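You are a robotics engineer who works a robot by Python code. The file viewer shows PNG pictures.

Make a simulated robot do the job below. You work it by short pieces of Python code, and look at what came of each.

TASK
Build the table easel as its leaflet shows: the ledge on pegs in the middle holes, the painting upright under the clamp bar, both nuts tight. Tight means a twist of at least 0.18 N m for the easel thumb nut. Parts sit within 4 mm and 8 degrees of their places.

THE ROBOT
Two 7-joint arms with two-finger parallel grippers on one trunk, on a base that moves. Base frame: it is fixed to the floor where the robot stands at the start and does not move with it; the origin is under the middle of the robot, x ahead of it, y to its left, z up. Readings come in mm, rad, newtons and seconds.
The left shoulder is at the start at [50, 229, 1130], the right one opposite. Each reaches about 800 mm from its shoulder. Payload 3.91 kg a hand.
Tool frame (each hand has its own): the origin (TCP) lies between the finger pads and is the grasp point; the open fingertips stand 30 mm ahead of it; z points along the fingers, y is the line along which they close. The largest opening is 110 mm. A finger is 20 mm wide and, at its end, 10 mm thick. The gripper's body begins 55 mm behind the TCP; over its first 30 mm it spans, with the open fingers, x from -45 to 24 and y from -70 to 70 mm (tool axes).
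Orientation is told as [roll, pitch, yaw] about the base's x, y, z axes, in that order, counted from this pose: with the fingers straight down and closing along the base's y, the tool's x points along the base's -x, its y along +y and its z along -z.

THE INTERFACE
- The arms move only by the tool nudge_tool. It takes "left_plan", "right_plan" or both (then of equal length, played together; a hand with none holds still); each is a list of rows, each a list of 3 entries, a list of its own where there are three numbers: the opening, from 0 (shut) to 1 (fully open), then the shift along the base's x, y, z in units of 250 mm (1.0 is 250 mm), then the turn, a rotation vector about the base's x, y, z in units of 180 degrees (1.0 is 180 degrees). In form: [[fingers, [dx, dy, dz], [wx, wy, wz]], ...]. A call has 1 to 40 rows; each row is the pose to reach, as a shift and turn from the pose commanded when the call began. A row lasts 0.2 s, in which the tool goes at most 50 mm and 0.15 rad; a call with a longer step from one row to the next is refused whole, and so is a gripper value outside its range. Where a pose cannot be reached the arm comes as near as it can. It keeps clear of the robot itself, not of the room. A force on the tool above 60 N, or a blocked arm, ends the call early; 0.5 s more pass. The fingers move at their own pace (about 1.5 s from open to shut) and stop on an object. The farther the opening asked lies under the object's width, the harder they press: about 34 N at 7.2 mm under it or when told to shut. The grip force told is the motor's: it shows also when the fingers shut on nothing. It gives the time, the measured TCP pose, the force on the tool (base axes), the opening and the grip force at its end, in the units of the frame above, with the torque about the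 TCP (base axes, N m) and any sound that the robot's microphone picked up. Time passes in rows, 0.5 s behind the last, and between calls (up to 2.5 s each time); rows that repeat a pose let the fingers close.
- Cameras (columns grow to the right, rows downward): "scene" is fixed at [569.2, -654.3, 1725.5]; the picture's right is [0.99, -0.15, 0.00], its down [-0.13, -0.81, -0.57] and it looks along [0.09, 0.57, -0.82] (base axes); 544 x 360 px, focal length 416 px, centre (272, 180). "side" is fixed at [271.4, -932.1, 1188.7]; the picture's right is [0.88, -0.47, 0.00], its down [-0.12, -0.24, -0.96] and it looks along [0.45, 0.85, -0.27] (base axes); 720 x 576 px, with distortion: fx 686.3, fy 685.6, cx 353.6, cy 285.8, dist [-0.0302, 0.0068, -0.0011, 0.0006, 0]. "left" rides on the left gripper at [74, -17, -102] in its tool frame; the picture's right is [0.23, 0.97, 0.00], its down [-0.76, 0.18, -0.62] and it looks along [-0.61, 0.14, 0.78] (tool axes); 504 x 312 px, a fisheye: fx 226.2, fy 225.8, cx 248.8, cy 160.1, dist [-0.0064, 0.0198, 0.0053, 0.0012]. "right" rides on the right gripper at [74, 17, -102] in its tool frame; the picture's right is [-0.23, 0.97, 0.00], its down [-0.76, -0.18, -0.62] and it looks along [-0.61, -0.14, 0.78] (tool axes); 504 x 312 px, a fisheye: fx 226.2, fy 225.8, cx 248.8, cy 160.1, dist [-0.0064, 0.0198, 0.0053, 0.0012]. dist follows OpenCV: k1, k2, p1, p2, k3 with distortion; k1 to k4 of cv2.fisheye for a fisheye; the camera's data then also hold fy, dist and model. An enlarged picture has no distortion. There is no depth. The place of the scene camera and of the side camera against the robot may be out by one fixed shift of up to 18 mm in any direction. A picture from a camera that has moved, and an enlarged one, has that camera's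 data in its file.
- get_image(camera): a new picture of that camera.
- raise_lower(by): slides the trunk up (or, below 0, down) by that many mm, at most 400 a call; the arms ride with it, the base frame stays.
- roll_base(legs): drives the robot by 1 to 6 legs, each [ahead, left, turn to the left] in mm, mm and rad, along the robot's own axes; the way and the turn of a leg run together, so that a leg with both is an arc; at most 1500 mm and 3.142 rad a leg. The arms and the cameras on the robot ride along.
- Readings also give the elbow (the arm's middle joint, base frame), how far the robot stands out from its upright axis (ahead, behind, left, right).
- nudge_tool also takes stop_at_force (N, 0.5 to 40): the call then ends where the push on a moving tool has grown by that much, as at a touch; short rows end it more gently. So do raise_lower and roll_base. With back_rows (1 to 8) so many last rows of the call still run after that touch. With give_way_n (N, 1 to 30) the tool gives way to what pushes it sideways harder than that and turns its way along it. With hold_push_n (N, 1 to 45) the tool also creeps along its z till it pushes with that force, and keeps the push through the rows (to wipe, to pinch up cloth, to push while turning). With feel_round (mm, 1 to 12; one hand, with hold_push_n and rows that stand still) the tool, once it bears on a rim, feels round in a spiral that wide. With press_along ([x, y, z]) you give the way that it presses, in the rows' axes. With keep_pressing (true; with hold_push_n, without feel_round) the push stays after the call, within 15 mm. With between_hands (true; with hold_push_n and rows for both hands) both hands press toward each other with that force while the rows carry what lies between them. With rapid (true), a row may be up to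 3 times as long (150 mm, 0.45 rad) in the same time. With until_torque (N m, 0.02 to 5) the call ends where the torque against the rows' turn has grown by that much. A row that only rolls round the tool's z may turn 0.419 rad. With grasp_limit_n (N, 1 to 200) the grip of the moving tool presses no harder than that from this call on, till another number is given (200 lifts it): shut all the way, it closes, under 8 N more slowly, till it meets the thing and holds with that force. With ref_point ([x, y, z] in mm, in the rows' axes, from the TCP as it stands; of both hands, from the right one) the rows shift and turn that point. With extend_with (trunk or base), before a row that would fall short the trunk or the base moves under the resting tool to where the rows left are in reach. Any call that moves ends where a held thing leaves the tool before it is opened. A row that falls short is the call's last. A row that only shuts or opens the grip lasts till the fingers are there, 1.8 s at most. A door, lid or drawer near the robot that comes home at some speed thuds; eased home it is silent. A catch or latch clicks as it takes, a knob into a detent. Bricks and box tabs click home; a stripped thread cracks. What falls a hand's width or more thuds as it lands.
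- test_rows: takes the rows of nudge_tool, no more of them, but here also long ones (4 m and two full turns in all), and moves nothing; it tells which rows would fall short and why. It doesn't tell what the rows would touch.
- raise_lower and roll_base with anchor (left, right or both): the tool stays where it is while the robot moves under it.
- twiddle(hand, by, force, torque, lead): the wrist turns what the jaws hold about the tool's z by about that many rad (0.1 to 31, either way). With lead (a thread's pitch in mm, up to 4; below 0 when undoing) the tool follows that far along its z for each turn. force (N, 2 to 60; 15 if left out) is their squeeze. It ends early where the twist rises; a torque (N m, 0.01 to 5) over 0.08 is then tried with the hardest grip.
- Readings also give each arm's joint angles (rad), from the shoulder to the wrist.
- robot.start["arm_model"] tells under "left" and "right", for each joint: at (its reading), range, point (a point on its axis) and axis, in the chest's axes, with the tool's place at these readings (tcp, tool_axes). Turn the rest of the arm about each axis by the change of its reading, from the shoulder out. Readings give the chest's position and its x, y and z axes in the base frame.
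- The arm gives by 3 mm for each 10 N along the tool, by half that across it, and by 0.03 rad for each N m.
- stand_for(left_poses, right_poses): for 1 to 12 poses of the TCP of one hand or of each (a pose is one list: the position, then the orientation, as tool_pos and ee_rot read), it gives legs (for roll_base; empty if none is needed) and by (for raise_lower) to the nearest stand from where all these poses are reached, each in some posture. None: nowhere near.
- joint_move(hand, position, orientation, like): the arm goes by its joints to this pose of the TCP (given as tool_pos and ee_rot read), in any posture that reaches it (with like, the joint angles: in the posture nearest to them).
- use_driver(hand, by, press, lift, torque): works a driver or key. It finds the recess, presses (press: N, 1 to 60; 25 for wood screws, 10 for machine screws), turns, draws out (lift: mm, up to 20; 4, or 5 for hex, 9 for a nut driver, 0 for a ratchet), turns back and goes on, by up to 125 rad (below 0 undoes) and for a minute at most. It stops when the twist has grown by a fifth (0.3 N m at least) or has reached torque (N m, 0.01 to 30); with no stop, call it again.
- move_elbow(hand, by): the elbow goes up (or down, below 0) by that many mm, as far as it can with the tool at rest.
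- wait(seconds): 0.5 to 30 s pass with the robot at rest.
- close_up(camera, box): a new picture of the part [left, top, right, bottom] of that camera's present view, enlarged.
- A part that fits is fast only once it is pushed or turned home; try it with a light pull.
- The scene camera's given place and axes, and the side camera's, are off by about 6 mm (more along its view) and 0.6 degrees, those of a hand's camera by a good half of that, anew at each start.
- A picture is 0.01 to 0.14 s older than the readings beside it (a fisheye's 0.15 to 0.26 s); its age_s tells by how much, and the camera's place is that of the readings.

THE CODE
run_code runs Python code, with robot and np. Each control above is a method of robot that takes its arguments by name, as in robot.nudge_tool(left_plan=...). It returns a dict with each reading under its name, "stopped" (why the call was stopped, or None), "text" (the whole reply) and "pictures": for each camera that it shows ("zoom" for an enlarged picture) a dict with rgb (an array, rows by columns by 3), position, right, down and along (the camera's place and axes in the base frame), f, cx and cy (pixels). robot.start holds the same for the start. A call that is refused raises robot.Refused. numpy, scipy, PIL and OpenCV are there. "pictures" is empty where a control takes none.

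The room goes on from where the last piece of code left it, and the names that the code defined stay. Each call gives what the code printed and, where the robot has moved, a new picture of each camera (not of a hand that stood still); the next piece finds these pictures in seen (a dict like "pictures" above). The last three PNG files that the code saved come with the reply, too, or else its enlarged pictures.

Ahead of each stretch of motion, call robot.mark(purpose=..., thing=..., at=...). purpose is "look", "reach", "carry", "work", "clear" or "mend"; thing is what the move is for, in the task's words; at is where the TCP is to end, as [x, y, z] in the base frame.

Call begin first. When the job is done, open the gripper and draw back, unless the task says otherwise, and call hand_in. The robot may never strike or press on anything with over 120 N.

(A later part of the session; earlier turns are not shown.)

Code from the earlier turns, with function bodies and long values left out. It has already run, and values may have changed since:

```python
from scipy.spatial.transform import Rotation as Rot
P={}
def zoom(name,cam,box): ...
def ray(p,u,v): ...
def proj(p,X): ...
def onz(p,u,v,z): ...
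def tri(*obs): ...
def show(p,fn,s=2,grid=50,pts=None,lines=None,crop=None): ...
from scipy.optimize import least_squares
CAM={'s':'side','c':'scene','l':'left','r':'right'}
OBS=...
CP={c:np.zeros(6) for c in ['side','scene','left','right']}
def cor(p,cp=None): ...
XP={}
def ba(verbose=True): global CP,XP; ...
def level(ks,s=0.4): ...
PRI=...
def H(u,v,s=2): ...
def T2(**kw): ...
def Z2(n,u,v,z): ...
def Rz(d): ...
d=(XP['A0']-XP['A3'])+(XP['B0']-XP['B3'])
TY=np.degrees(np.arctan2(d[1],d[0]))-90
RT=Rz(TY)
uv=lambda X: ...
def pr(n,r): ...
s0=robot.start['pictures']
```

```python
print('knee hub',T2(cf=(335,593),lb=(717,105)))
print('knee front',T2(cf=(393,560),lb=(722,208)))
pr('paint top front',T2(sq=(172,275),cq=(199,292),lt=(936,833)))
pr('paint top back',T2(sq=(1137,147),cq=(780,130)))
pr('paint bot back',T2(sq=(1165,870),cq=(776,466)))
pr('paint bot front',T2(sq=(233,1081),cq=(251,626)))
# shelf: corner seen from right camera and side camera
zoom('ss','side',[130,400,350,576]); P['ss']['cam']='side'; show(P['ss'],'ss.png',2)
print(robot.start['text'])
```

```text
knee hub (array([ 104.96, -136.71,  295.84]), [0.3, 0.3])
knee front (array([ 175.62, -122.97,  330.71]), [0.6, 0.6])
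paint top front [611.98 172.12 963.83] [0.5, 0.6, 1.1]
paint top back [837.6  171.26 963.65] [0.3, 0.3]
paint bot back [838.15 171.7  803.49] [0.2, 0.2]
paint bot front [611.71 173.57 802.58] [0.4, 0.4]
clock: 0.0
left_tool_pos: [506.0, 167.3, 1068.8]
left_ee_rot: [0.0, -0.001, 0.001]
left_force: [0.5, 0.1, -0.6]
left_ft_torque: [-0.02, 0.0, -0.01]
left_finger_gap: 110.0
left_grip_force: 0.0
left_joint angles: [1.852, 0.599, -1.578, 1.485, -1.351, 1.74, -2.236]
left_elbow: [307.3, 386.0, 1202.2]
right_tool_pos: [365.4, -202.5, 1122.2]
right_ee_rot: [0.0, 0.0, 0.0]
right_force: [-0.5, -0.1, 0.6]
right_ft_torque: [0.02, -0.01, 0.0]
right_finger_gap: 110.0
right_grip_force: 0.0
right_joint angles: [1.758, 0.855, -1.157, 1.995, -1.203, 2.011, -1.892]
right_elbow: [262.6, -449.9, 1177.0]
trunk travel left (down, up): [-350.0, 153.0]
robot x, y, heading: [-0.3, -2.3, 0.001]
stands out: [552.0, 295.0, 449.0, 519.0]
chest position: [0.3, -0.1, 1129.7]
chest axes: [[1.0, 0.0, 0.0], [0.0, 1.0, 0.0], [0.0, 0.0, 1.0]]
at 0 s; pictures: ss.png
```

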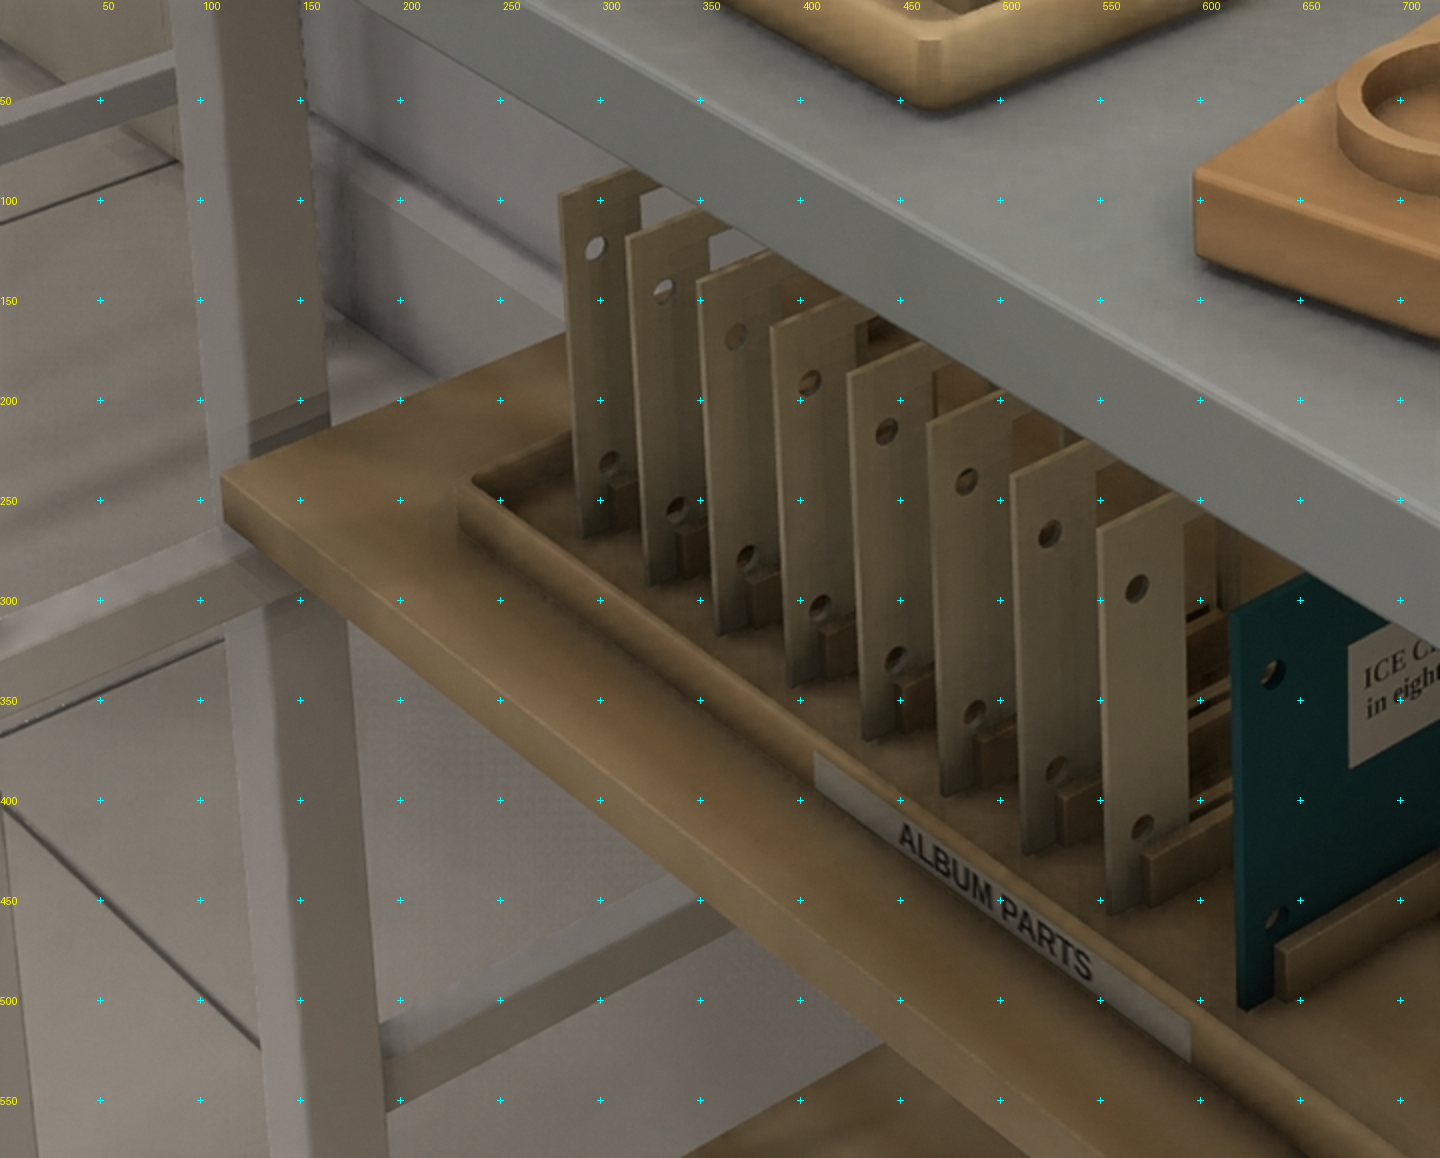

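```python
R0=np.diag([-1.,1,-1])
def RofE(e): return Rot.from_euler('xyz',e).as_matrix()@R0
def EofR(R): return Rot.from_matrix(R@R0.T).as_euler('xyz')
def RV(v): return Rot.from_rotvec(v).as_matrix()
def LV(R): return Rot.from_matrix(R).as_rotvec()
AM=robot.start['arm_model']
def rod(a,t):
    K=np.array([[0,-a[2],a[1]],[a[2],0,-a[0]],[-a[1],a[0],0]]); return np.eye(3)+np.sin(t)*K+(1-np.cos(t))*K@K
for h in AM:
    for k in ['at','range','point','axis','tcp','tool_axes']: AM[h][k]=np.array(AM[h][k],float)
    AM[h]['axis']/=np.linalg.norm(AM[h]['axis'],axis=1)[:,None]
def fk(h,q):
    m=AM[h];R=np.eye(3);t=np.zeros(3);pts=[];ax=[]
    for i in range(7):
        p=m['point'][i];a=m['axis'][i]; pts.append(R@p+t); ax.append(R@a)
        Ri=rod(a,q[i]-m['at'][i]); t=R@(p-Ri@p)+t; R=R@Ri
    return R@m['tcp']+t,R@m['tool_axes'].T,np.array(pts),np.array(ax)
def ik(h,p,R,q0,n=80):
    m=AM[h];q=np.array(q0,float);lo,hi=m['range'].T; mid=(lo+hi)/2; half=(hi-lo)/2
    for it in range(n):
        x,Rx,pts,ax=fk(h,q)
        e=np.concatenate([(p-x)/300,LV(R@Rx.T)])
        J=np.concatenate([np.cross(ax,x-pts).T/300,ax.T])
        Ji=J.T@np.linalg.inv(J@J.T+1e-3*np.eye(6))
        g=-((q-mid)/half)**5*0.15 if it<n-10 else 0*q
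        dq=Ji@e+(np.eye(7)-np.linalg.pinv(J)@J)@g
        dq*=min(1,0.3/max(1e-9,np.abs(dq).max())); q=np.clip(q+dq,lo,hi)
    x,Rx,pts,ax=fk(h,q)
    return q,np.linalg.norm(p-x),np.linalg.norm(LV(R@Rx.T)),np.min(np.minimum(q-lo,hi-q)),pts
UZ=np.array([0,0,1.])
U=RT[:,0];V=RT[:,1]
W=lambda u,v,z: RT@np.array([u,v,z],float)
SL=np.mean([XP[k] for k in XP if k[:2]=='SL'],0); SR=np.mean([XP[k] for k in XP if k[:2]=='SR'],0)
ey=SL-SR; ey[2]=0; ey/=np.linalg.norm(ey); ex=np.cross(ey,UZ); EO=(SL+SR)/2*[1,1,0]
RE=np.stack([ex,ey,UZ],1); EY=np.degrees(np.arctan2(ex[1],ex[0])); print(EY,EO)
E=lambda a,b,z: EO+RE@np.array([a,b,z],float)
ee=lambda X: RE.T@(np.array(X)-EO)
for k in XP:
    if k[0] in 'bSHF' and k!='brown': print(k,ee(XP[k]),end='; ')
def TR(z,x):
    z=np.array(z,float);z/=np.linalg.norm(z);x=np.array(x,float);x=x-z*(x@z);x/=np.linalg.norm(x);return np.stack([x,np.cross(z,x),z],1)
def rel(p,R,st):
    Rb=Rz(st[2]); return Rb.T@(p-W(st[0],st[1],1130+st[3])),Rb.T@R
def seq(h,st,poses,q0=None):
    q=AM[h]['at'] if q0 is None else q0
    p0,Rp=fk(h,q)[:2]
    for n,p,R in poses:
        p1,R1=rel(p,R,st); w=LV(R1@Rp.T); worst=9
        for s in np.linspace(0,1,7)[1:]:
            q,e1,e2,mg,pts=ik(h,p0+(p1-p0)*s,RV(w*s)@Rp,q,25 if s<1 else 60); worst=min(worst,mg)
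        print(f'{h} {n:10s} err {e1:.0f} {e2:.2f} margin {mg:.2f} (way {worst:.2f}) q',q,'elbow',pts[3].round(),'wrist',pts[5].round())
        p0,Rp=p1,R1
    return q
print()
cs=lambda d:(np.cos(np.radians(d)),np.sin(np.radians(d)))
def pitchR(d,cam=1): c,s=cs(d); return TR(ex*c-UZ*s,cam*(UZ*c+ex*s))
q=seq('right',(150,-80,16,0),[('pickA',W(507,63,835),TR(-UZ,-V))])
q=seq('right',(150,-400,16,0),[('insR hi',E(-15,-95,1000),pitchR(0)),('insR',E(-15,-95,937),pitchR(0))],q)
q=seq('left',(150,-400,16,0),[('pickB',W(559,63,835),TR(-UZ,-V)),('insL hi',E(-15,95,1000),pitchR(0)),('insL',E(-15,95,937),pitchR(0))])
```

```text
27.967409521401144 [ 765.38 -322.97    0.  ]
bFL [-149.6   134.91  814.13]; bFR [-148.91 -135.09  814.11]; bBR [  40.31 -134.59  814.64]; bBL [ 40.1  134.26 814.41]; SLbl [  7.75 107.91 868.5 ]; SLbr [  7.85  83.34 868.37]; SLfr [ -7.69  83.34 868.41]; SLfl [ -7.91 107.88 868.51]; SRbl [  8.06 -83.46 868.48]; SRbr [   7.87 -107.47  868.51]; SRfr [  -7.85 -107.93  868.42]; SRfl [ -8.08 -83.61 868.45]; HL [-17.19  95.82 842.66]; HR [-17.31 -95.29 842.61]; F1bl [-99.75  64.2  822.72]; F1br [-99.53  32.69 822.68]; F1fl [-131.37   63.85  822.55]; F2bl [-99.8   15.92 822.76]; F2br [-99.69 -15.56 822.68]; F2fl [-131.27   15.58  822.79]; F3bl [-99.69 -32.16 822.7 ]; F3br [-99.61 -63.87 822.75]; F3fl [-131.37  -32.48  822.88]; F3fr [-131.29  -64.68  822.7 ]; 
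right pickA      err 0 0.10 margin 0.00 (way 0.00) q [ 1.49 -0.2  -1.83  1.39 -1.61  1.32 -3.  ] elbow [ 348. -148.  -30.] wrist [ 357.  144. -105.]
right insR hi    err 158 0.56 margin 0.00 (way 0.00) q [ 2.36  0.04 -2.57  2.46 -2.86  1.55 -3.  ] elbow [ 280. -230.  209.] wrist [ 249. -111.  -65.]
right insR       err 253 0.71 margin 0.00 (way 0.00) q [ 2.23 -0.4  -2.57  2.49 -2.86  1.73 -2.61] elbow [282. -98. 159.] wrist [ 186.  -87. -126.]
left pickB      err 0 0.00 margin 0.69 (way 0.37) q [ 1.19  1.37 -1.46  1.66 -1.67  1.32 -1.27] elbow [125. 529. -28.] wrist [ 408.  464. -105.]
left insL hi    err 0 0.00 margin 0.06 (way 0.00) q [ 1.92 -0.28 -2.26  1.86 -2.52  1.95  2.48] elbow [330. 129.  88.] wrist [ 276.  -71. -130.]
left insL       err 0 0.00 margin 0.02 (way 0.02) q [ 1.71 -0.3  -2.34  1.75 -2.65  1.98  2.49] elbow [341. 124.  26.] wrist [ 276.  -71. -193.]
at 0 s; pictures: none, as the robot has not moved
```

```python
rng=np.random.default_rng(0)
def multi(h,st,p,R,N=14):
    p1,R1=rel(p,R,st); out=[]
    lo,hi=AM[h]['range'].T
    for i in range(N):
        q0=lo+(hi-lo)*rng.uniform(.15,.85,7)
        q,e1,e2,mg,pts=ik(h,p1,R1,q0,90)
        if e1<1 and e2<.01 and not any(np.abs(q-o[1]).max()<.5 for o in out): out.append((mg,q,pts))
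    out.sort(key=lambda o:-o[0])
    for mg,q,pts in out[:3]: print('   ',round(mg,2),q,'elbow',pts[3].round(),'wrist',pts[5].round())
for st in [(150,-400,16,0),(120,-520,16,0)]:
  for h,b in [('left',95),('right',-95),('left',-95),('right',95)]:
    for d,cam in [(0,1),(20,1),(0,-1)]:
        print(st,h,b,d,cam); multi(h,st,E(-15,b,960),pitchR(d,cam),8)
```

```text
(150, -400, 16, 0) left 95 0 1
    0.3 [ 0.34 -0.1  -1.05  1.79 -1.21 -1.39 -2.04] elbow [ 161.  181. -286.] wrist [ 276.  -71. -170.]
    0.26 [ 0.27 -0.14 -0.99  1.79  1.88  1.31  1.07] elbow [ 141.  169. -291.] wrist [ 276.  -71. -170.]
(150, -400, 16, 0) left 95 20 1
    0.27 [ 0.54 -0.1  -1.07  1.87 -0.74 -1.74 -2.14] elbow [ 216.  180. -258.] wrist [ 287.  -69. -105.]
    0.25 [ 1.85 -0.15 -2.13  1.87 -2.41  1.75  2.37] elbow [345. 167.  73.] wrist [ 287.  -69. -105.]
(150, -400, 16, 0) left 95 0 -1
    0.31 [ 0.35 -0.09 -1.06  1.79 -1.2  -1.41  1.11] elbow [ 165.  183. -285.] wrist [ 276.  -71. -170.]
    0.03 [-0.01 -0.37 -0.77  1.79  1.62  0.95 -2.14] elbow [  60.  105. -284.] wrist [ 276.  -71. -170.]
(150, -400, 16, 0) right -95 0 1
    0.33 [ 0.37  1.04 -0.84  2.19 -0.65 -0.73 -1.54] elbow [ 124. -489. -153.] wrist [ 315. -257. -170.]
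    0.33 [ 0.87  1.15 -1.42  2.19 -0.72 -0.89 -1.27] elbow [ 162. -504.  -91.] wrist [ 315. -257. -170.]
    0.31 [-0.05 -0.09  0.15  2.19 -2.53  0.68 -0.58] elbow [  54. -204. -310.] wrist [ 315. -257. -170.]
(150, -400, 16, 0) right -95 20 1
    0.25 [ 0.96  1.17 -1.3   2.26  0.03 -0.88 -1.76] elbow [ 166. -507.  -74.] wrist [ 326. -255. -105.]
    0.17 [ 0.15 -0.23  0.22  2.26  0.29 -1.25  2.66] elbow [ 114. -161. -296.] wrist [ 326. -255. -105.]
(150, -400, 16, 0) right -95 0 -1
    0.33 [-0.07  0.16  0.02  2.19  0.41 -0.55 -0.2 ] elbow [  48. -278. -307.] wrist [ 315. -257. -170.]
    0.33 [-0.01  0.6  -0.26  2.19 -0.2  -0.49  0.75] elbow [  66. -401. -258.] wrist [ 315. -257. -170.]
    0.33 [ 0.34  1.02 -0.79  2.19 -0.64 -0.71  1.56] elbow [ 121. -486. -159.] wrist [ 315. -257. -170.]
(150, -400, 16, 0) left -95 0 1
(150, -400, 16, 0) left -95 20 1
(150, -400, 16, 0) left -95 0 -1
(150, -400, 16, 0) right 95 0 1
    0.36 [ 0.25  0.32 -0.89  2.16  2.37  0.95  0.99] elbow [ 136. -310. -287.] wrist [ 276.  -71. -170.]
    0.36 [ 0.58  0.49 -1.22  2.16 -0.73 -1.19 -1.85] elbow [ 210. -358. -233.] wrist [ 276.  -71. -170.]
(150, -400, 16, 0) right 95 20 1
    0.28 [ 1.06  0.53 -1.48  2.23 -0.09 -1.49 -1.74] elbow [ 293. -368. -135.] wrist [ 287.  -69. -105.]
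(150, -400, 16, 0) right 95 0 -1
    0.36 [ 0.05  0.12 -0.68  2.16 -0.73 -0.75  0.71] elbow [  79. -252. -308.] wrist [ 276.  -71. -170.]
    0.36 [ 0.56  0.48 -1.2   2.16 -0.73 -1.19  1.28] elbow [ 207. -357. -236.] wrist [ 276.  -71. -170.]
(120, -520, 16, 0) left 95 0 1
    0.48 [ 0.3   0.21 -0.87  2.03 -1.   -1.27 -2.06] elbow [ 154.  280. -288.] wrist [ 306.   49. -170.]
    0.33 [ 0.8   0.45 -1.38  2.03 -0.71 -1.68 -1.71] elbow [ 260.  345. -198.] wrist [ 306.   49. -170.]
(120, -520, 16, 0) left 95 20 1
    0.26 [ 0.75  0.38 -1.13  2.1  -0.35 -1.75 -1.93] elbow [ 258.  327. -209.] wrist [ 317.   51. -105.]
    0.21 [ 1.52  0.42 -1.9   2.1   0.22 -1.8  -1.18] elbow [340. 339. -20.] wrist [ 317.   51. -105.]
    0.18 [ 1.83  0.27 -2.2   2.1  -2.68  1.68  2.28] elbow [346. 297.  66.] wrist [ 317.   51. -105.]
(120, -520, 16, 0) left 95 0 -1
    0.48 [ 0.21  0.13 -0.77  2.03 -1.05 -1.15  1.01] elbow [ 129.  254. -299.] wrist [ 306.   49. -170.]
    0.48 [ 0.24  0.16 -0.8   2.03  2.11  1.19 -2.11] elbow [ 138.  264. -296.] wrist [ 306.   49. -170.]
(120, -520, 16, 0) right -95 0 1
    0.47 [ 0.53  0.6  -0.97  2.04 -0.6  -0.89 -1.86] elbow [ 194. -392. -222.] wrist [ 345. -137. -170.]
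    0.47 [ 0.97  0.73 -1.48  2.04 -0.58 -1.11 -1.48] elbow [ 253. -421. -136.] wrist [ 345. -137. -170.]
    0.32 [ 0.57  0.62 -1.01  2.04  2.54  0.91  1.32] elbow [ 199. -396. -215.] wrist [ 345. -137. -170.]
(120, -520, 16, 0) right -95 20 1
    0.41 [ 0.95  0.71 -1.24  2.1   0.   -1.17 -1.9 ] elbow [ 255. -416. -139.] wrist [ 356. -135. -105.]
(120, -520, 16, 0) right -95 0 -1
    0.47 [ 0.42  0.53 -0.83  2.04 -0.58 -0.83  1.15] elbow [ 175. -373. -245.] wrist [ 345. -137. -170.]
    0.32 [ 0.75  0.69 -1.22  2.04  2.54  1.01 -1.65] elbow [ 225. -413. -179.] wrist [ 345. -137. -170.]
(120, -520, 16, 0) left -95 0 1
    0.19 [ 0.73 -0.21 -1.22  1.36 -0.93 -1.51 -1.79] elbow [ 254.  146. -219.] wrist [ 345. -137. -170.]
(120, -520, 16, 0) left -95 20 1
    0.25 [ 1.41 -0.16 -1.74  1.43  0.25 -1.74 -1.32] elbow [349. 161. -52.] wrist [ 356. -135. -105.]
    0.22 [ 0.97 -0.18 -1.29  1.43 -0.34 -1.72 -1.78] elbow [ 301.  154. -167.] wrist [ 356. -135. -105.]
    0.14 [ 1.72 -0.26 -2.07  1.43 -2.48  1.59  2.12] elbow [343. 131.  35.] wrist [ 356. -135. -105.]
(120, -520, 16, 0) left -95 0 -1
    0.17 [ 0.67 -0.23 -1.16  1.36 -1.   -1.46  1.32] elbow [ 242.  139. -227.] wrist [ 345. -137. -170.]
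    0.12 [ 0.59 -0.28 -1.06  1.36  2.03  1.37 -1.87] elbow [ 220.  128. -239.] wrist [ 345. -137. -170.]
    0.0 [ 1.69 -0.4  -2.29  1.36 -2.65  1.74 -0.85] elbow [330.  95.  20.] wrist [ 345. -137. -170.]
(120, -520, 16, 0) right 95 0 1
    0.53 [ 0.85  0.13 -1.44  1.78 -0.67 -1.34 -1.73] elbow [ 284. -249. -203.] wrist [ 306.   49. -170.]
(120, -520, 16, 0) right 95 20 1
    0.49 [ 0.9   0.09 -1.3   1.84 -0.23 -1.48 -1.96] elbow [ 296. -237. -190.] wrist [ 317.   51. -105.]
    0.1 [ 1.77 -0.03 -2.09  1.84 -2.77  1.41  2.1 ] elbow [ 355. -203.   51.] wrist [ 317.   51. -105.]
(120, -520, 16, 0) right 95 0 -1
    0.42 [ 0.5   0.02 -1.1   1.78  2.28  1.08 -2.02] elbow [ 206. -217. -269.] wrist [ 306.   49. -170.]
    0.36 [ 0.39 -0.04 -1.    1.79 -0.91 -0.98  1.03] elbow [ 177. -199. -282.] wrist [ 306.   49. -170.]
at 0 s; pictures: none, as the robot has not moved
```

```python
def down(yaw,tilt=0):
    # yaw: world yaw of the default down pose; tilt>0: fingers point toward tool +x side
    R=Rz(yaw)@R0; return R@RV([0,np.radians(tilt),0])
qm=np.array([1.3,0.7,-1.3,1.6,1.7,-1.5,0.])
def pegpick(az,th=30):
    d=np.array([*cs(az),0]);c,s=cs(th); return TR(-UZ*c+d*s,-d*c-UZ*s)
for st in [(220,-40,16,0),(200,-60,26,0)]:
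    print(st)
    q=seq('right',st,[('pickA',W(507,63,835),down(106)),('insR hi',E(-15,-95,1000),pitchR(0)),('insR',E(-15,-95,937),pitchR(0)),('pickB',W(559,63,835),down(106)),('insL',E(-15,95,937),pitchR(0)),
     ('peg',W(511,-309,880),pegpick(196)),('pegR0',E(-110,-95,855),pitchR(30)),('pegR1',E(-55,-95,855),pitchR(30)),
     ('peg',W(511,-263,880),pegpick(196)),('pegL0',E(-110,95,855),pitchR(30)),('pegL1',E(-55,95,855),pitchR(30)),
     ('brown',W(820,-21,840),down(16,-15)),('cup',W(793,-283,855),down(106)),('ringR',E(-115,-95,870),down(106)),
     ('ledge',W(653,13,836),down(106)),('hi',E(-14,0,1200),down(118)),('lo',E(-14,0,935),down(118)),
     ('paint',W(715,172,965),down(196)),('phi',E(-14,0,1100),down(118)),('clamp',W(743,13,836),down(106)),('studR',E(0,-95,1190),down(118)),('nut2',W(807,-150,835),down(106))],qm)
```

```text
(220, -40, 16, 0)
right pickA      err 0 0.00 margin 0.33 (way 0.33) q [ 1.38 -0.07 -1.76  1.75  1.35 -1.44  0.28] elbow [ 352. -187.  -61.] wrist [ 287.  103. -105.]
right insR hi    err 0 0.00 margin 0.20 (way 0.00) q [ 2.34  2.05 -2.37  1.6  -0.19  0.52 -1.73] elbow [ -34. -511. -101.] wrist [ 246. -617. -130.]
right insR       err 0 0.00 margin 0.35 (way 0.04) q [ 1.23  1.7  -1.95  1.49  1.03  0.82 -2.65] elbow [  29. -539.   -0.] wrist [ 246. -617. -193.]
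right pickB      err 105 1.09 margin 0.00 (way 0.00) q [ 0.45 -0.22 -0.87  1.85  2.86  2.01 -3.  ] elbow [ 191. -148. -265.] wrist [315.  58. -84.]
right insL       err 0 0.52 margin 0.00 (way 0.00) q [ 0.72  1.74 -1.6   2.17  1.65  0.86 -3.  ] elbow [  28. -538.   24.] wrist [ 206. -432. -193.]
right peg        err 0 0.00 margin 0.14 (way 0.00) q [-1.01  2.29  0.55  2.06  2.11 -1.25 -2.38] elbow [ 239. -456.   98.] wrist [ 386. -268.  -85.]
right pegR0      err 0 1.18 margin 0.00 (way 0.00) q [ 2.71  2.5  -2.21  1.58  1.6  -1.14 -3.  ] elbow [ -39. -427. -222.] wrist [ 178. -631. -180.]
right pegR1      err 0 1.10 margin 0.00 (way 0.00) q [ 2.78  2.4  -2.39  1.53  1.59 -1.   -3.  ] elbow [ -14. -449. -210.] wrist [ 232. -620. -180.]
right peg        err 0 0.00 margin 0.35 (way 0.00) q [ 1.41  0.99 -1.67  2.07  1.84 -1.65 -2.06] elbow [ 235. -477.  -33.] wrist [ 386. -223.  -85.]
right pegL0      err 0 0.00 margin 0.23 (way 0.02) q [ 1.61  2.17 -2.34  2.26 -0.68 -0.04 -1.41] elbow [-111. -494.  -19.] wrist [ 138. -446. -180.]
right pegL1      err 0 0.00 margin 0.30 (way 0.24) q [ 0.59  1.81 -1.5   2.22 -1.07 -0.44 -0.7 ] elbow [  21. -535.   46.] wrist [ 192. -434. -180.]
right brown      err 0 0.00 margin 0.37 (way 0.00) q [ 1.45 -0.03 -1.76  0.88 -1.77  1.2  -2.16] elbow [ 356. -200.  -42.] wrist [ 551.   20. -106.]
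right cup        err 0 1.13 margin 0.00 (way 0.00) q [ 1.48  0.6  -1.7   1.17 -1.57  1.38 -3.  ] elbow [ 316. -387.  -27.] wrist [ 573. -242.  -85.]
right ringR      err 1 1.84 margin 0.00 (way 0.00) q [ 1.43  1.64 -1.67  1.52 -1.55  1.34 -3.  ] elbow [  47. -540.   -1.] wrist [ 334. -598.  -70.]
right ledge      err 0 0.33 margin 0.00 (way 0.00) q [ 1.52  0.05 -1.84  1.43 -1.58  1.29 -3.  ] elbow [ 360. -226.  -21.] wrist [ 433.   54. -104.]
right hi         err 75 1.93 margin 0.00 (way 0.00) q [ 2.1   0.99 -1.46  0.86 -1.39  2.01 -3.  ] elbow [ 209. -478.   95.] wrist [ 451. -538.  263.]
right lo         err 1 1.69 margin 0.00 (way 0.00) q [ 1.53  1.42 -1.54  1.65 -1.58  1.56 -3.  ] elbow [ 116. -533.   -2.] wrist [ 413. -484.   -5.]
right paint      err 139 2.57 margin 0.00 (way 0.00) q [ 1.62 -0.4  -1.53  0.31 -1.56  1.62 -3.  ] elbow [327. -89.  14.] wrist [567.  91.  28.]
right phi        err 14 1.71 margin 0.00 (way 0.00) q [ 1.72  1.28 -1.24  1.46 -1.53  2.01 -3.  ] elbow [ 155. -520.   22.] wrist [ 421. -492.  160.]
right clamp      err 0 0.68 margin 0.00 (way 0.00) q [ 1.45 -0.07 -1.75  0.95 -1.58  1.36 -3.  ] elbow [ 355. -188.  -42.] wrist [ 523.   54. -104.]
right studR      err 22 2.32 margin 0.00 (way 0.00) q [ 2.18  0.91 -1.75  0.52 -1.57  2.01 -3.  ] elbow [ 221. -462.  115.] wrist [ 454. -596.  249.]
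right nut2       err 0 0.99 margin 0.00 (way 0.00) q [ 1.44  0.25 -1.71  0.96 -1.58  1.36 -3.  ] elbow [ 352. -287.  -42.] wrist [ 587. -109. -105.]
(200, -60, 26, 0)
right pickA      err 0 0.00 margin 0.46 (way 0.46) q [ 1.4   0.06 -1.75  1.77  1.36 -1.42  0.35] elbow [ 355. -227.  -57.] wrist [ 324.   68. -105.]
right insR hi    err 0 0.00 margin 0.29 (way 0.00) q [ 2.19  2.28 -2.12  1.67 -0.37  0.53 -1.6 ] elbow [ -97. -476. -118.] wrist [ 158. -634. -130.]
right insR       err 0 0.00 margin 0.24 (way 0.24) q [ 2.22  2.25 -2.33  1.56 -0.05  0.57 -1.97] elbow [ -89. -479. -122.] wrist [ 158. -634. -193.]
right pickB      err 0 0.00 margin 0.49 (way 0.00) q [ 1.38  0.09 -1.71  1.63  1.37 -1.43  0.17] elbow [ 355. -237.  -60.] wrist [ 375.   59. -105.]
right insL       err 0 0.00 margin 0.29 (way 0.00) q [ 0.51  1.86 -1.59  2.22 -1.43 -1.1  -0.39] elbow [  16. -532.   61.] wrist [ 152. -444. -193.]
right peg        err 0 0.00 margin 0.34 (way 0.00) q [-0.81  2.22  0.28  2.13 -0.99  1.15  0.78] elbow [ 202. -473.  118.] wrist [ 357. -315.  -85.]
right pegR0      err 0 0.00 margin 0.30 (way 0.23) q [ 1.77  2.27 -2.18  1.63 -0.46  0.53 -1.57] elbow [-130. -478.  -48.] wrist [  88. -637. -180.]
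right pegR1      err 0 0.00 margin 0.39 (way 0.34) q [ 1.6   2.04 -2.18  1.6  -0.02  0.4  -1.83] elbow [ -76. -512.  -15.] wrist [ 143. -635. -180.]
right peg        err 0 0.00 margin 0.23 (way 0.00) q [-0.92  2.33  0.42  2.14 -0.94  1.09  0.88] elbow [ 235. -449.  118.] wrist [ 365. -270.  -85.]
right pegL0      err 0 0.00 margin 0.11 (way 0.00) q [ 1.65  2.46 -2.36  2.31 -1.91  0.05 -0.27] elbow [-180. -435.  -33.] wrist [  82. -447. -180.]
right pegL1      err 0 0.00 margin 0.13 (way 0.09) q [ 1.95  2.42 -2.43  2.27 -2.25  0.28  0.07] elbow [-152. -444.  -97.] wrist [ 137. -445. -180.]
right brown      err 0 0.00 margin 0.57 (way 0.00) q [ 1.45  0.17 -1.73  0.99 -1.81  1.22 -2.07] elbow [ 356. -262.  -41.] wrist [ 569.  -60. -106.]
right cup        err 0 1.05 margin 0.00 (way 0.00) q [ 1.48  0.81 -1.7   1.29 -1.58  1.36 -3.  ] elbow [ 276. -440.  -23.] wrist [ 545. -321.  -85.]
right ringR      err 1 1.82 margin 0.00 (way 0.00) q [ 1.45  1.88 -1.71  1.6  -1.54  1.31 -3.  ] elbow [ -25. -530.    6.] wrist [ 248. -630.  -70.]
right ledge      err 0 0.26 margin 0.00 (way 0.00) q [ 1.53  0.21 -1.85  1.48 -1.59  1.28 -3.  ] elbow [ 357. -275.  -18.] wrist [ 459.   -6. -104.]
right hi         err 97 1.91 margin 0.00 (way 0.00) q [ 2.22  1.15 -1.53  0.86 -1.37  2.01 -3.  ] elbow [ 164. -504.   88.] wrist [ 383. -609.  266.]
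right lo         err 1 1.65 margin 0.00 (way 0.00) q [ 1.62  1.65 -1.63  1.74 -1.58  1.56 -3.  ] elbow [  45. -540.   -1.] wrist [ 346. -532.   -5.]
right paint      err 67 2.45 margin 0.00 (way 0.00) q [ 1.62 -0.4  -1.54  0.25 -1.56  1.61 -3.  ] elbow [327. -89.  13.] wrist [577.  77.  26.]
right phi        err 32 1.68 margin 0.00 (way 0.00) q [ 1.55  1.46 -1.01  1.49 -1.49  2.01 -3.  ] elbow [ 101. -535.    9.] wrist [ 360. -553.  161.]
right clamp      err 0 0.60 margin 0.00 (way 0.00) q [ 1.46  0.12 -1.74  1.04 -1.58  1.35 -3.  ] elbow [ 358. -246.  -39.] wrist [ 547.  -21. -104.]
right studR      err 43 2.32 margin 0.00 (way 0.00) q [ 2.33  1.08 -1.83  0.52 -1.59  2.01 -3.  ] elbow [ 173. -493.  109.] wrist [ 371. -671.  249.]
right nut2       err 0 0.91 margin 0.00 (way 0.00) q [ 1.45  0.46 -1.71  1.08 -1.58  1.34 -3.  ] elbow [ 334. -349.  -38.] wrist [ 582. -193. -105.]
at 0 s; pictures: none, as the robot has not moved
```

```python
last=robot.start
def meas(h,r=None):
    r=r or last
    return np.array(r[h+'_tool_pos'],float),RofE(r[h+'_ee_rot'])
def row(g,p,R,p0,R0_): return [float(g),[float(x) for x in (p-p0)/250],[float(x) for x in LV(R@R0_.T)/np.pi]]
def emu(h,st,poses):
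    p0,Rr=meas(h,robot.start); rows=[]
    for p,R in poses:
        p1,R1=rel(p,R,st); rows.append(row(1,p1+[0,0,1130],R1,p0,Rr))
    try: return robot.test_rows(**{h+'_plan':rows})['text']
    except robot.Refused as e: return 'REF '+str(e)
st=(100,-100,16,0)
for cam in (1,-1):
  for d in (0,20):
    Rp=down(106,-d) if cam==1 else down(-74,d)
    print(cam,d,emu('right',st,[(W(559,63,950),Rp),(W(559,63,835),Rp),(W(559,63,1000),Rp),(E(-15,-95,1010),pitchR(d,cam)),(E(-15,-95,937),pitchR(d,cam))]))
    print(cam,d,emu('right',st,[(W(507,63,950),Rp),(W(507,63,835),Rp),(W(507,63,1000),Rp),(E(-15,95,1010),pitchR(d,cam)),(E(-15,95,937),pitchR(d,cam))]))
```

```text
1 0 right hand would fall short: row 1, 2, 3, 4 (row 1: joint 7 at its end (1 is at the shoulder); short by 86.0 mm and 0.332 rad; another posture of the arm reaches the last pose; with extend_with the robot looks for a place from which the rows are in reach)
1 0 right hand would fall short: row 1, 2, 3, 4 (row 1: the arm would meet the other arm; short by 72.0 mm and 0.279 rad; another posture of the arm reaches the last pose; with extend_with the robot looks for a place from which the rows are in reach)
1 20 right hand would fall short: row 1, 2, 3, 4 (row 1: joint 7 at its end (1 is at the shoulder); short by 79.0 mm and 0.314 rad; another posture of the arm reaches the last pose; with extend_with the robot looks for a place from which the rows are in reach)
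1 20 right hand would fall short: row 1, 2, 3, 4 (row 1: joint 7 at its end (1 is at the shoulder); short by 46.0 mm and 0.175 rad; another posture of the arm reaches the last pose; with extend_with the robot looks for a place from which the rows are in reach)
-1 0 right hand would fall short: row 1, 2, 3, 4 (row 1: the arm would meet the other arm; short by 76.0 mm and 0.279 rad; another posture of the arm reaches the last pose; with extend_with the robot looks for a place from which the rows are in reach)
-1 0 right hand would fall short: row 1, 2, 3, 4, 5 (row 1: the arm would meet the other arm; short by 73.0 mm and 0.279 rad; another posture of the arm reaches the last pose; with extend_with the robot looks for a place from which the rows are in reach)
-1 20 right hand would fall short: row 1, 2, 3, 4, 5 (row 1: the arm would meet the other arm; short by 31.0 mm and 0.122 rad; another posture of the arm reaches the last pose; with extend_with the robot looks for a place from which the rows are in reach)
-1 20 right hand would fall short: row 3 (row 3: the arm would meet the other arm; short by 17.0 mm and 0.0 rad; another posture of the arm reaches the last pose; with extend_with the robot looks for a place from which the rows are in reach)
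at 0 s; pictures: scene, side
```

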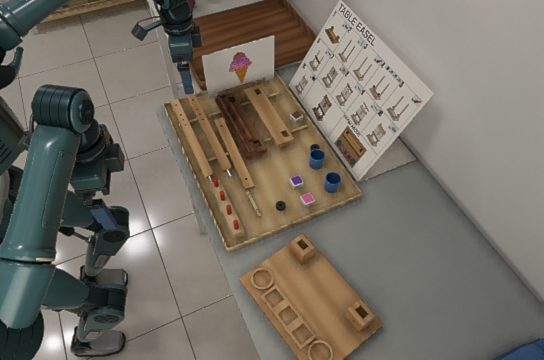

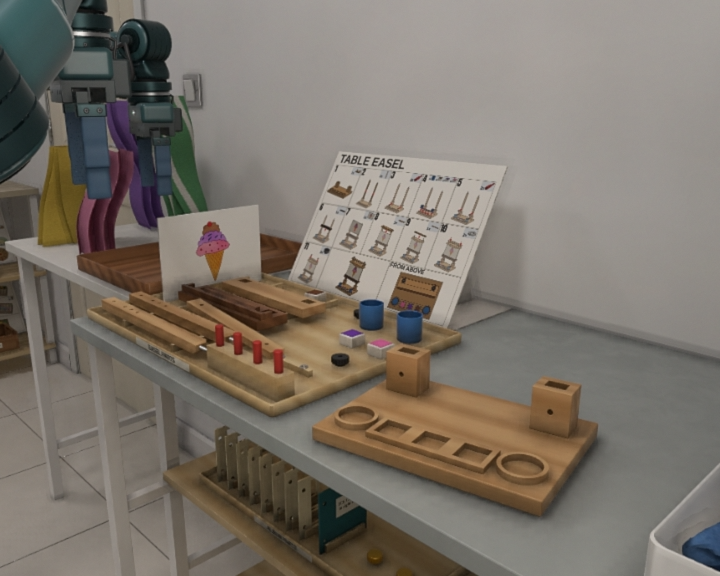

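```python
def aim(az,dn,cam=-1):
    d=np.array([*cs(az),0]);c,s=cs(dn); return TR(d*c-UZ*s,cam*(UZ*c+d*s))
LPARK=(np.array([330,360,1130.]),aim(-60,42))
def emu(h,st,poses):
    p0,Rr=meas(h,robot.start); pl,Rl=meas('left',robot.start); rows=[row(1,p0,Rr,p0,Rr)]
    for p,R in poses:
        p1,R1=rel(p,R,st); rows.append(row(1,p1+[0,0,1130],R1,p0,Rr))
    try: return robot.test_rows(right_plan=rows,left_plan=[row(1,*LPARK,pl,Rl)]*len(rows))['text'].split('\n')[0][:260]
    except robot.Refused as e: return 'REF '+str(e)
for st in [(100,-100,16,0),(160,-80,16,0),(220,-30,16,0),(220,-60,16,0)]:
  print(st)
  for d in (20,30):
    Rp=down(-74,d)
    print(' uprR',d,emu('right',st,[(W(507,63,950),Rp),(W(507,63,835),Rp),(W(507,63,1000),Rp),(E(-15,-95,1010),pitchR(d,-1)),(E(-15,-95,937),pitchR(d,-1))]))
    print(' uprL',d,emu('right',st,[(W(559,63,950),Rp),(W(559,63,835),Rp),(W(559,63,1000),Rp),(E(-15,95,1010),pitchR(d,-1)),(E(-15,95,937),pitchR(d,-1))]))
  for th in (45,35):
    Rp=down(-74,th)
    for b,vv in [(-95,-309),(95,-173)]:
      print(' peg',th,b,emu('right',st,[(W(511,vv-14,950),Rp),(W(511,vv-14,865),Rp),(W(511,vv-14,950),Rp),(E(-110,b,900),pitchR(th,-1)),(E(-110,b,856),pitchR(th,-1)),(E(-50,b,856),pitchR(th,-1))]))
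```

```text
h extend_with the robot looks for a place from which the rows are in reach)
 uprL 30 left hand would fall short: row 1, 2, 3, 4, 5, 6 (row 1: joint 7 at its end (1 is at the shoulder); short by 98.0 mm and 0.471 rad; another posture of the arm reaches the last pose; with extend_with the robot looks for a place from which the rows are in reach)
 peg 45 -95 left hand would fall short: row 1, 2, 3, 4, 5, 6, 7 (row 1: joint 7 at its end (1 is at the shoulder); short by 98.0 mm and 0.471 rad; another posture of the arm reaches the last pose; with extend_with the robot looks for a place from which the rows are in rea
 peg 45 95 left hand would fall short: row 1, 2, 3, 4, 5, 6, 7 (row 1: joint 7 at its end (1 is at the shoulder); short by 98.0 mm and 0.471 rad; another posture of the arm reaches the last pose; with extend_with the robot looks for a place from which the rows are in rea
 peg 35 -95 left hand would fall short: row 1, 2, 3, 4, 5, 6, 7 (row 1: joint 7 at its end (1 is at the shoulder); short by 98.0 mm and 0.471 rad; another posture of the arm reaches the last pose; with extend_with the robot looks for a place from which the rows are in rea
 peg 35 95 left hand would fall short: row 1, 2, 3, 4, 5, 6, 7 (row 1: joint 7 at its end (1 is at the shoulder); short by 98.0 mm and 0.471 rad; another posture of the arm reaches the last pose; with extend_with the robot looks for a place from which the rows are in rea
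(160, -80, 16, 0)
 uprR 20 left hand would fall short: row 1, 2, 3, 4, 5, 6 (row 1: joint 7 at its end (1 is at the shoulder); short by 98.0 mm and 0.471 rad; another posture of the arm reaches the last pose; with extend_with the robot looks for a place from which the rows are in reach)
 uprL 20 left hand would fall short: row 1, 2, 3, 4, 5, 6 (row 1: joint 7 at its end (1 is at the shoulder); short by 98.0 mm and 0.471 rad; another posture of the arm reaches the last pose; with extend_with the robot looks for a place from which the rows are in reach)
 uprR 30 left hand would fall short: row 1, 2, 3, 4, 5, 6 (row 1: joint 7 at its end (1 is at the shoulder); short by 98.0 mm and 0.471 rad; another posture of the arm reaches the last pose; with extend_with the robot looks for a place from which the rows are in reach)
 uprL 30 left hand would fall short: row 1, 2, 3, 4, 5, 6 (row 1: joint 7 at its end (1 is at the shoulder); short by 98.0 mm and 0.471 rad; another posture of the arm reaches the last pose; with extend_with the robot looks for a place from which the rows are in reach)
 peg 45 -95 left hand would fall short: row 1, 2, 3, 4, 5, 6, 7 (row 1: joint 7 at its end (1 is at the shoulder); short by 98.0 mm and 0.471 rad; another posture of the arm reaches the last pose; with extend_with the robot looks for a place from which the rows are in rea
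 peg 45 95 left hand would fall short: row 1, 2, 3, 4, 5, 6, 7 (row 1: joint 7 at its end (1 is at the shoulder); short by 98.0 mm and 0.471 rad; another posture of the arm reaches the last pose; with extend_with the robot looks for a place from which the rows are in rea
 peg 35 -95 left hand would fall short: row 1, 2, 3, 4, 5, 6, 7 (row 1: joint 7 at its end (1 is at the shoulder); short by 98.0 mm and 0.471 rad; another posture of the arm reaches the last pose; with extend_with the robot looks for a place from which the rows are in rea
 peg 35 95 left hand would fall short: row 1, 2, 3, 4, 5, 6, 7 (row 1: joint 7 at its end (1 is at the shoulder); short by 98.0 mm and 0.471 rad; another posture of the arm reaches the last pose; with extend_with the robot looks for a place from which the rows are in rea
(220, -30, 16, 0)
 uprR 20 left hand would fall short: row 1, 2, 3, 4, 5, 6 (row 1: joint 7 at its end (1 is at the shoulder); short by 98.0 mm and 0.471 rad; another posture of the arm reaches the last pose; with extend_with the robot looks for a place from which the rows are in reach)
 uprL 20 left hand would fall short: row 1, 2, 3, 4, 5, 6 (row 1: joint 7 at its end (1 is at the shoulder); short by 98.0 mm and 0.471 rad; another posture of the arm reaches the last pose; with extend_with the robot looks for a place from which the rows are in reach)
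 uprR 30 left hand would fall short: row 1, 2, 3, 4, 5, 6 (row 1: joint 7 at its end (1 is at the shoulder); short by 98.0 mm and 0.471 rad; another posture of the arm reaches the last pose; with extend_with the robot looks for a place from which the rows are in reach)
 uprL 30 left hand would fall short: row 1, 2, 3, 4, 5, 6 (row 1: joint 7 at its end (1 is at the shoulder); short by 98.0 mm and 0.471 rad; another posture of the arm reaches the last pose; with extend_with the robot looks for a place from which the rows are in reach)
 peg 45 -95 left hand would fall short: row 1, 2, 3, 4, 5, 6, 7 (row 1: joint 7 at its end (1 is at the shoulder); short by 98.0 mm and 0.471 rad; another posture of the arm reaches the last pose; with extend_with the robot looks for a place from which the rows are in rea
 peg 45 95 left hand would fall short: row 1, 2, 3, 4, 5, 6, 7 (row 1: joint 7 at its end (1 is at the shoulder); short by 98.0 mm and 0.471 rad; another posture of the arm reaches the last pose; with extend_with the robot looks for a place from which the rows are in rea
 peg 35 -95 left hand would fall short: row 1, 2, 3, 4, 5, 6, 7 (row 1: joint 7 at its end (1 is at the shoulder); short by 98.0 mm and 0.471 rad; another posture of the arm reaches the last pose; with extend_with the robot looks for a place from which the rows are in rea
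 peg 35 95 left hand would fall short: row 1, 2, 3, 4, 5, 6, 7 (row 1: joint 7 at its end (1 is at the shoulder); short by 98.0 mm and 0.471 rad; another posture of the arm reaches the last pose; with extend_with the robot looks for a place from which the rows are in rea
(220, -60, 16, 0)
 uprR 20 left hand would fall short: row 1, 2, 3, 4, 5, 6 (row 1: joint 7 at its end (1 is at the shoulder); short by 98.0 mm and 0.471 rad; another posture of the arm reaches the last pose; with extend_with the robot looks for a place from which the rows are in reach)
 uprL 20 left hand would fall short: row 1, 2, 3, 4, 5, 6 (row 1: joint 7 at its end (1 is at the shoulder); short by 98.0 mm and 0.471 rad; another posture of the arm reaches the last pose; with extend_with the robot looks for a place from which the rows are in reach)
 uprR 30 left hand would fall short: row 1, 2, 3, 4, 5, 6 (row 1: joint 7 at its end (1 is at the shoulder); short by 98.0 mm and 0.471 rad; another posture of the arm reaches the last pose; with extend_with the robot looks for a place from which the rows are in reach)
 uprL 30 left hand would fall short: row 1, 2, 3, 4, 5, 6 (row 1: joint 7 at its end (1 is at the shoulder); short by 98.0 mm and 0.471 rad; another posture of the arm reaches the last pose; with extend_with the robot looks for a place from which the rows are in reach)
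 peg 45 -95 left hand would fall short: row 1, 2, 3, 4, 5, 6, 7 (row 1: joint 7 at its end (1 is at the shoulder); short by 98.0 mm and 0.471 rad; another posture of the arm reaches the last pose; with extend_with the robot looks for a place from which the rows are in rea
 peg 45 95 left hand would fall short: row 1, 2, 3, 4, 5, 6, 7 (row 1: joint 7 at its end (1 is at the shoulder); short by 98.0 mm and 0.471 rad; another posture of the arm reaches the last pose; with extend_with the robot looks for a place from which the rows are in rea
 peg 35 -95 left hand would fall short: row 1, 2, 3, 4, 5, 6, 7 (row 1: joint 7 at its end (1 is at the shoulder); short by 98.0 mm and 0.471 rad; another posture of the arm reaches the last pose; with extend_with the robot looks for a place from which the rows are in rea
 peg 35 95 left hand would fall short: row 1, 2, 3, 4, 5, 6, 7 (row 1: joint 7 at its end (1 is at the shoulder); short by 98.0 mm and 0.471 rad; another posture of the arm reaches the last pose; with extend_with the robot looks for a place from which the rows are in rea
at 0 s; pictures: scene, side
```

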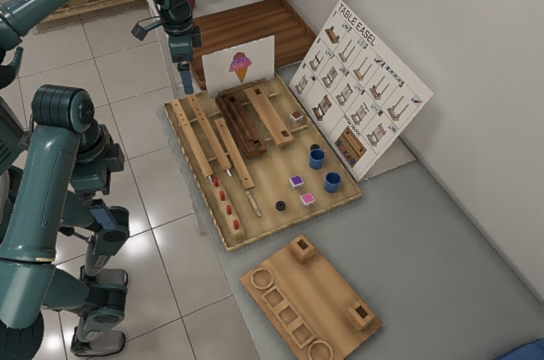

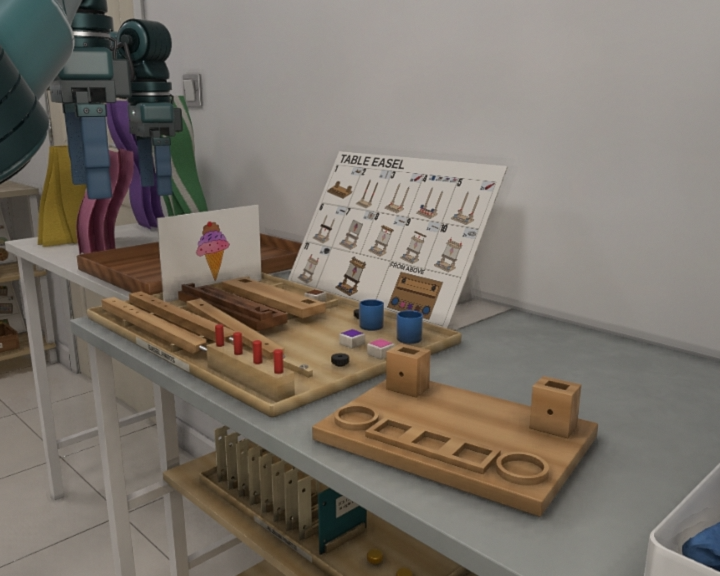

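```python
pl,Rl=meas('left',robot.start)
for pos in [(330,330,1130),(380,330,1100),(300,250,1080),(400,300,1150)]:
  for az,dn,cam in [(-30,42,-1),(-45,42,-1),(-45,20,1),(-70,20,1),(-45,0,1)]:
    R=aim(az,dn,cam); p=np.array(pos,float)
    t=robot.test_rows(left_plan=[row(1,p,R,pl,Rl)])['text'].split('\n')[0]
    print(pos,az,dn,cam,t[:120])
```

```text
(330, 330, 1130) -30 42 -1 every row is in reach
(330, 330, 1130) -45 42 -1 left hand would fall short: row 1 (row 1: joint 7 at its end (1 is at the shoulder); short by 52.0 mm and 0.227 rad; ano
(330, 330, 1130) -45 20 1 every row is in reach
(330, 330, 1130) -70 20 1 every row is in reach
(330, 330, 1130) -45 0 1 every row is in reach
(380, 330, 1100) -30 42 -1 left hand would fall short: row 1 (row 1: joint 7 at its end (1 is at the shoulder); short by 8.0 mm and 0.035 rad; anot
(380, 330, 1100) -45 42 -1 left hand would fall short: row 1 (row 1: joint 7 at its end (1 is at the shoulder); short by 48.0 mm and 0.262 rad; ano
(380, 330, 1100) -45 20 1 every row is in reach
(380, 330, 1100) -70 20 1 every row is in reach
(380, 330, 1100) -45 0 1 every row is in reach
(300, 250, 1080) -30 42 -1 left hand would fall short: row 1 (row 1: joint 4 at its end (1 is at the shoulder); short by 54.0 mm and 0.227 rad; the
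(300, 250, 1080) -45 42 -1 left hand would fall short: row 1 (row 1: joint 4 at its end (1 is at the shoulder); short by 35.0 mm and 0.175 rad; the
(300, 250, 1080) -45 20 1 left hand would fall short: row 1 (row 1: joint 4 at its end (1 is at the shoulder); short by 23.0 mm and 0.244 rad; the
(300, 250, 1080) -70 20 1 every row is in reach
(300, 250, 1080) -45 0 1 left hand would fall short: row 1 (row 1: joint 4 at its end (1 is at the shoulder); short by 18.0 mm and 0.192 rad; the
(400, 300, 1150) -30 42 -1 every row is in reach
(400, 300, 1150) -45 42 -1 left hand would fall short: row 1 (row 1: joint 7 at its end (1 is at the shoulder); short by 30.0 mm and 0.175 rad; ano
(400, 300, 1150) -45 20 1 every row is in reach
(400, 300, 1150) -70 20 1 every row is in reach
(400, 300, 1150) -45 0 1 every row is in reach
at 0 s; pictures: scene, side
```

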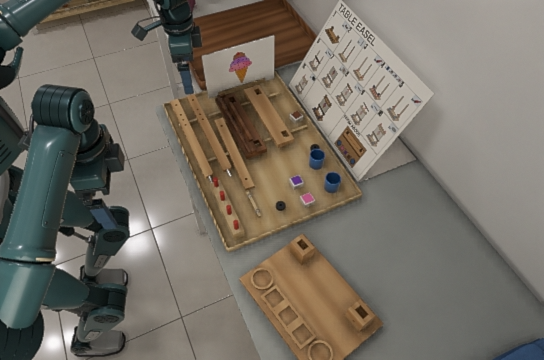

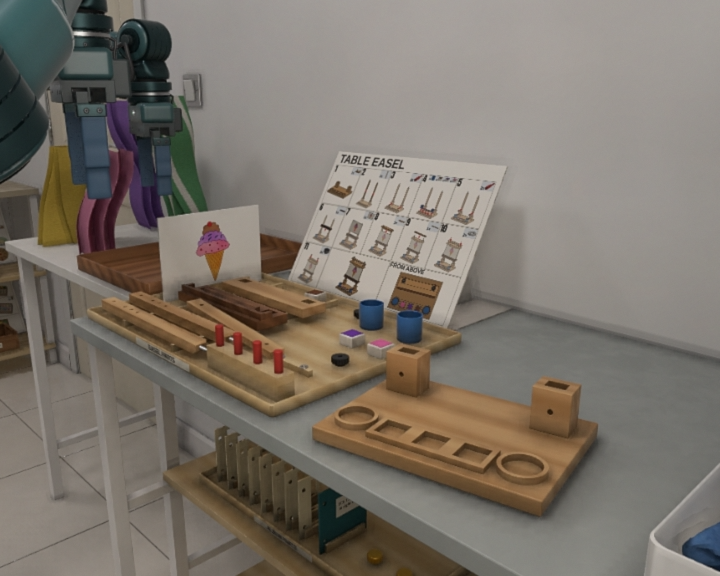

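```python
LPARK=(np.array([360,330,1100.]),aim(-65,0,1))
_emu=emu
def em(*a):
    t=_emu(*a); return t.replace('hand would fall short:','').replace('(1 is at the shoulder)','').split('; another')[0].split('; with ext')[0][:150]
for st in [(100,-100,16,0),(160,-80,16,0),(220,-30,16,0)]:
  print(st)
  for d in (20,30):
    Rp=down(-74,d)
    print(' uprR',d,em('right',st,[(W(507,63,950),Rp),(W(507,63,835),Rp),(W(507,63,1000),Rp),(E(-15,-95,1010),pitchR(d,-1)),(E(-15,-95,937),pitchR(d,-1))]))
    print(' uprL',d,em('right',st,[(W(559,63,950),Rp),(W(559,63,835),Rp),(W(559,63,1000),Rp),(E(-15,95,1010),pitchR(d,-1)),(E(-15,95,937),pitchR(d,-1))]))
  for th in (45,35):
    Rp=down(-74,th)
    for b,vv in [(-95,-309),(95,-173)]:
      print(' peg',th,b,em('right',st,[(W(511,vv-14,950),Rp),(W(511,vv-14,865),Rp),(W(511,vv-14,950),Rp),(E(-110,b,900),pitchR(th,-1)),(E(-110,b,856),pitchR(th,-1)),(E(-50,b,856),pitchR(th,-1))]))
```

```text
(100, -100, 16, 0)
 uprR 20 right  row 5, 6 (row 5: joint 7 at its end ; short by 41.0 mm and 0.14 rad
 uprL 20 right  row 6 (row 6: joint 5 at its end ; short by 57.0 mm and 0.0 rad
 uprR 30 right  row 5, 6 (row 5: joint 7 at its end ; short by 45.0 mm and 0.14 rad
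 uprL 30 every row is in reach
 peg 45 -95 right  row 5, 6, 7 (row 5: joint 7 at its end ; short by 44.0 mm and 0.314 rad
 peg 45 95 every row is in reach
 peg 35 -95 right  row 5, 6, 7 (row 5: joint 7 at its end ; short by 43.0 mm and 0.279 rad
 peg 35 95 right  row 6, 7 (row 6: joint 3, 5 at its end ; short by 24.0 mm and 0.0 rad
(160, -80, 16, 0)
 uprR 20 right  row 5, 6 (row 5: joint 7 at its end ; short by 55.0 mm and 0.175 rad
 uprL 20 right  row 6 (row 6: joint 3, 5 at its end ; short by 32.0 mm and 0.0 rad
 uprR 30 right  row 5, 6 (row 5: joint 7 at its end ; short by 56.0 mm and 0.175 rad
 uprL 30 every row is in reach
 peg 45 -95 right  row 5, 6, 7 (row 5: joint 7 at its end ; short by 57.0 mm and 0.401 rad
 peg 45 95 every row is in reach
 peg 35 -95 right  row 5, 6, 7 (row 5: joint 7 at its end ; short by 55.0 mm and 0.384 rad
 peg 35 95 right  row 7 (row 7: joint 3, 5 at its end ; short by 41.0 mm and 0.0 rad
(220, -30, 16, 0)
 uprR 20 right  row 5 (row 5: joint 4 at its end ; short by 382.0 mm and 1.257 rad
 uprL 20 right  row 5, 6 (row 5: joint 4 at its end ; short by 229.0 mm and 1.047 rad
 uprR 30 right  row 5, 6 (row 5: joint 7 at its end ; short by 94.0 mm and 0.297 rad
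 uprL 30 right  row 5 (row 5: joint 4 at its end ; short by 176.0 mm and 0.803 rad
 peg 45 -95 right  row 5, 6, 7 (row 5: joint 7 at its end ; short by 84.0 mm and 0.593 rad
 peg 45 95 every row is in reach
 peg 35 -95 right  row 5, 6, 7 (row 5: joint 7 at its end ; short by 86.0 mm and 0.593 rad
 peg 35 95 right  row 5, 6, 7 (row 5: joint 4 at its end ; short by 176.0 mm and 1.484 rad
at 0 s; pictures: scene, side
```

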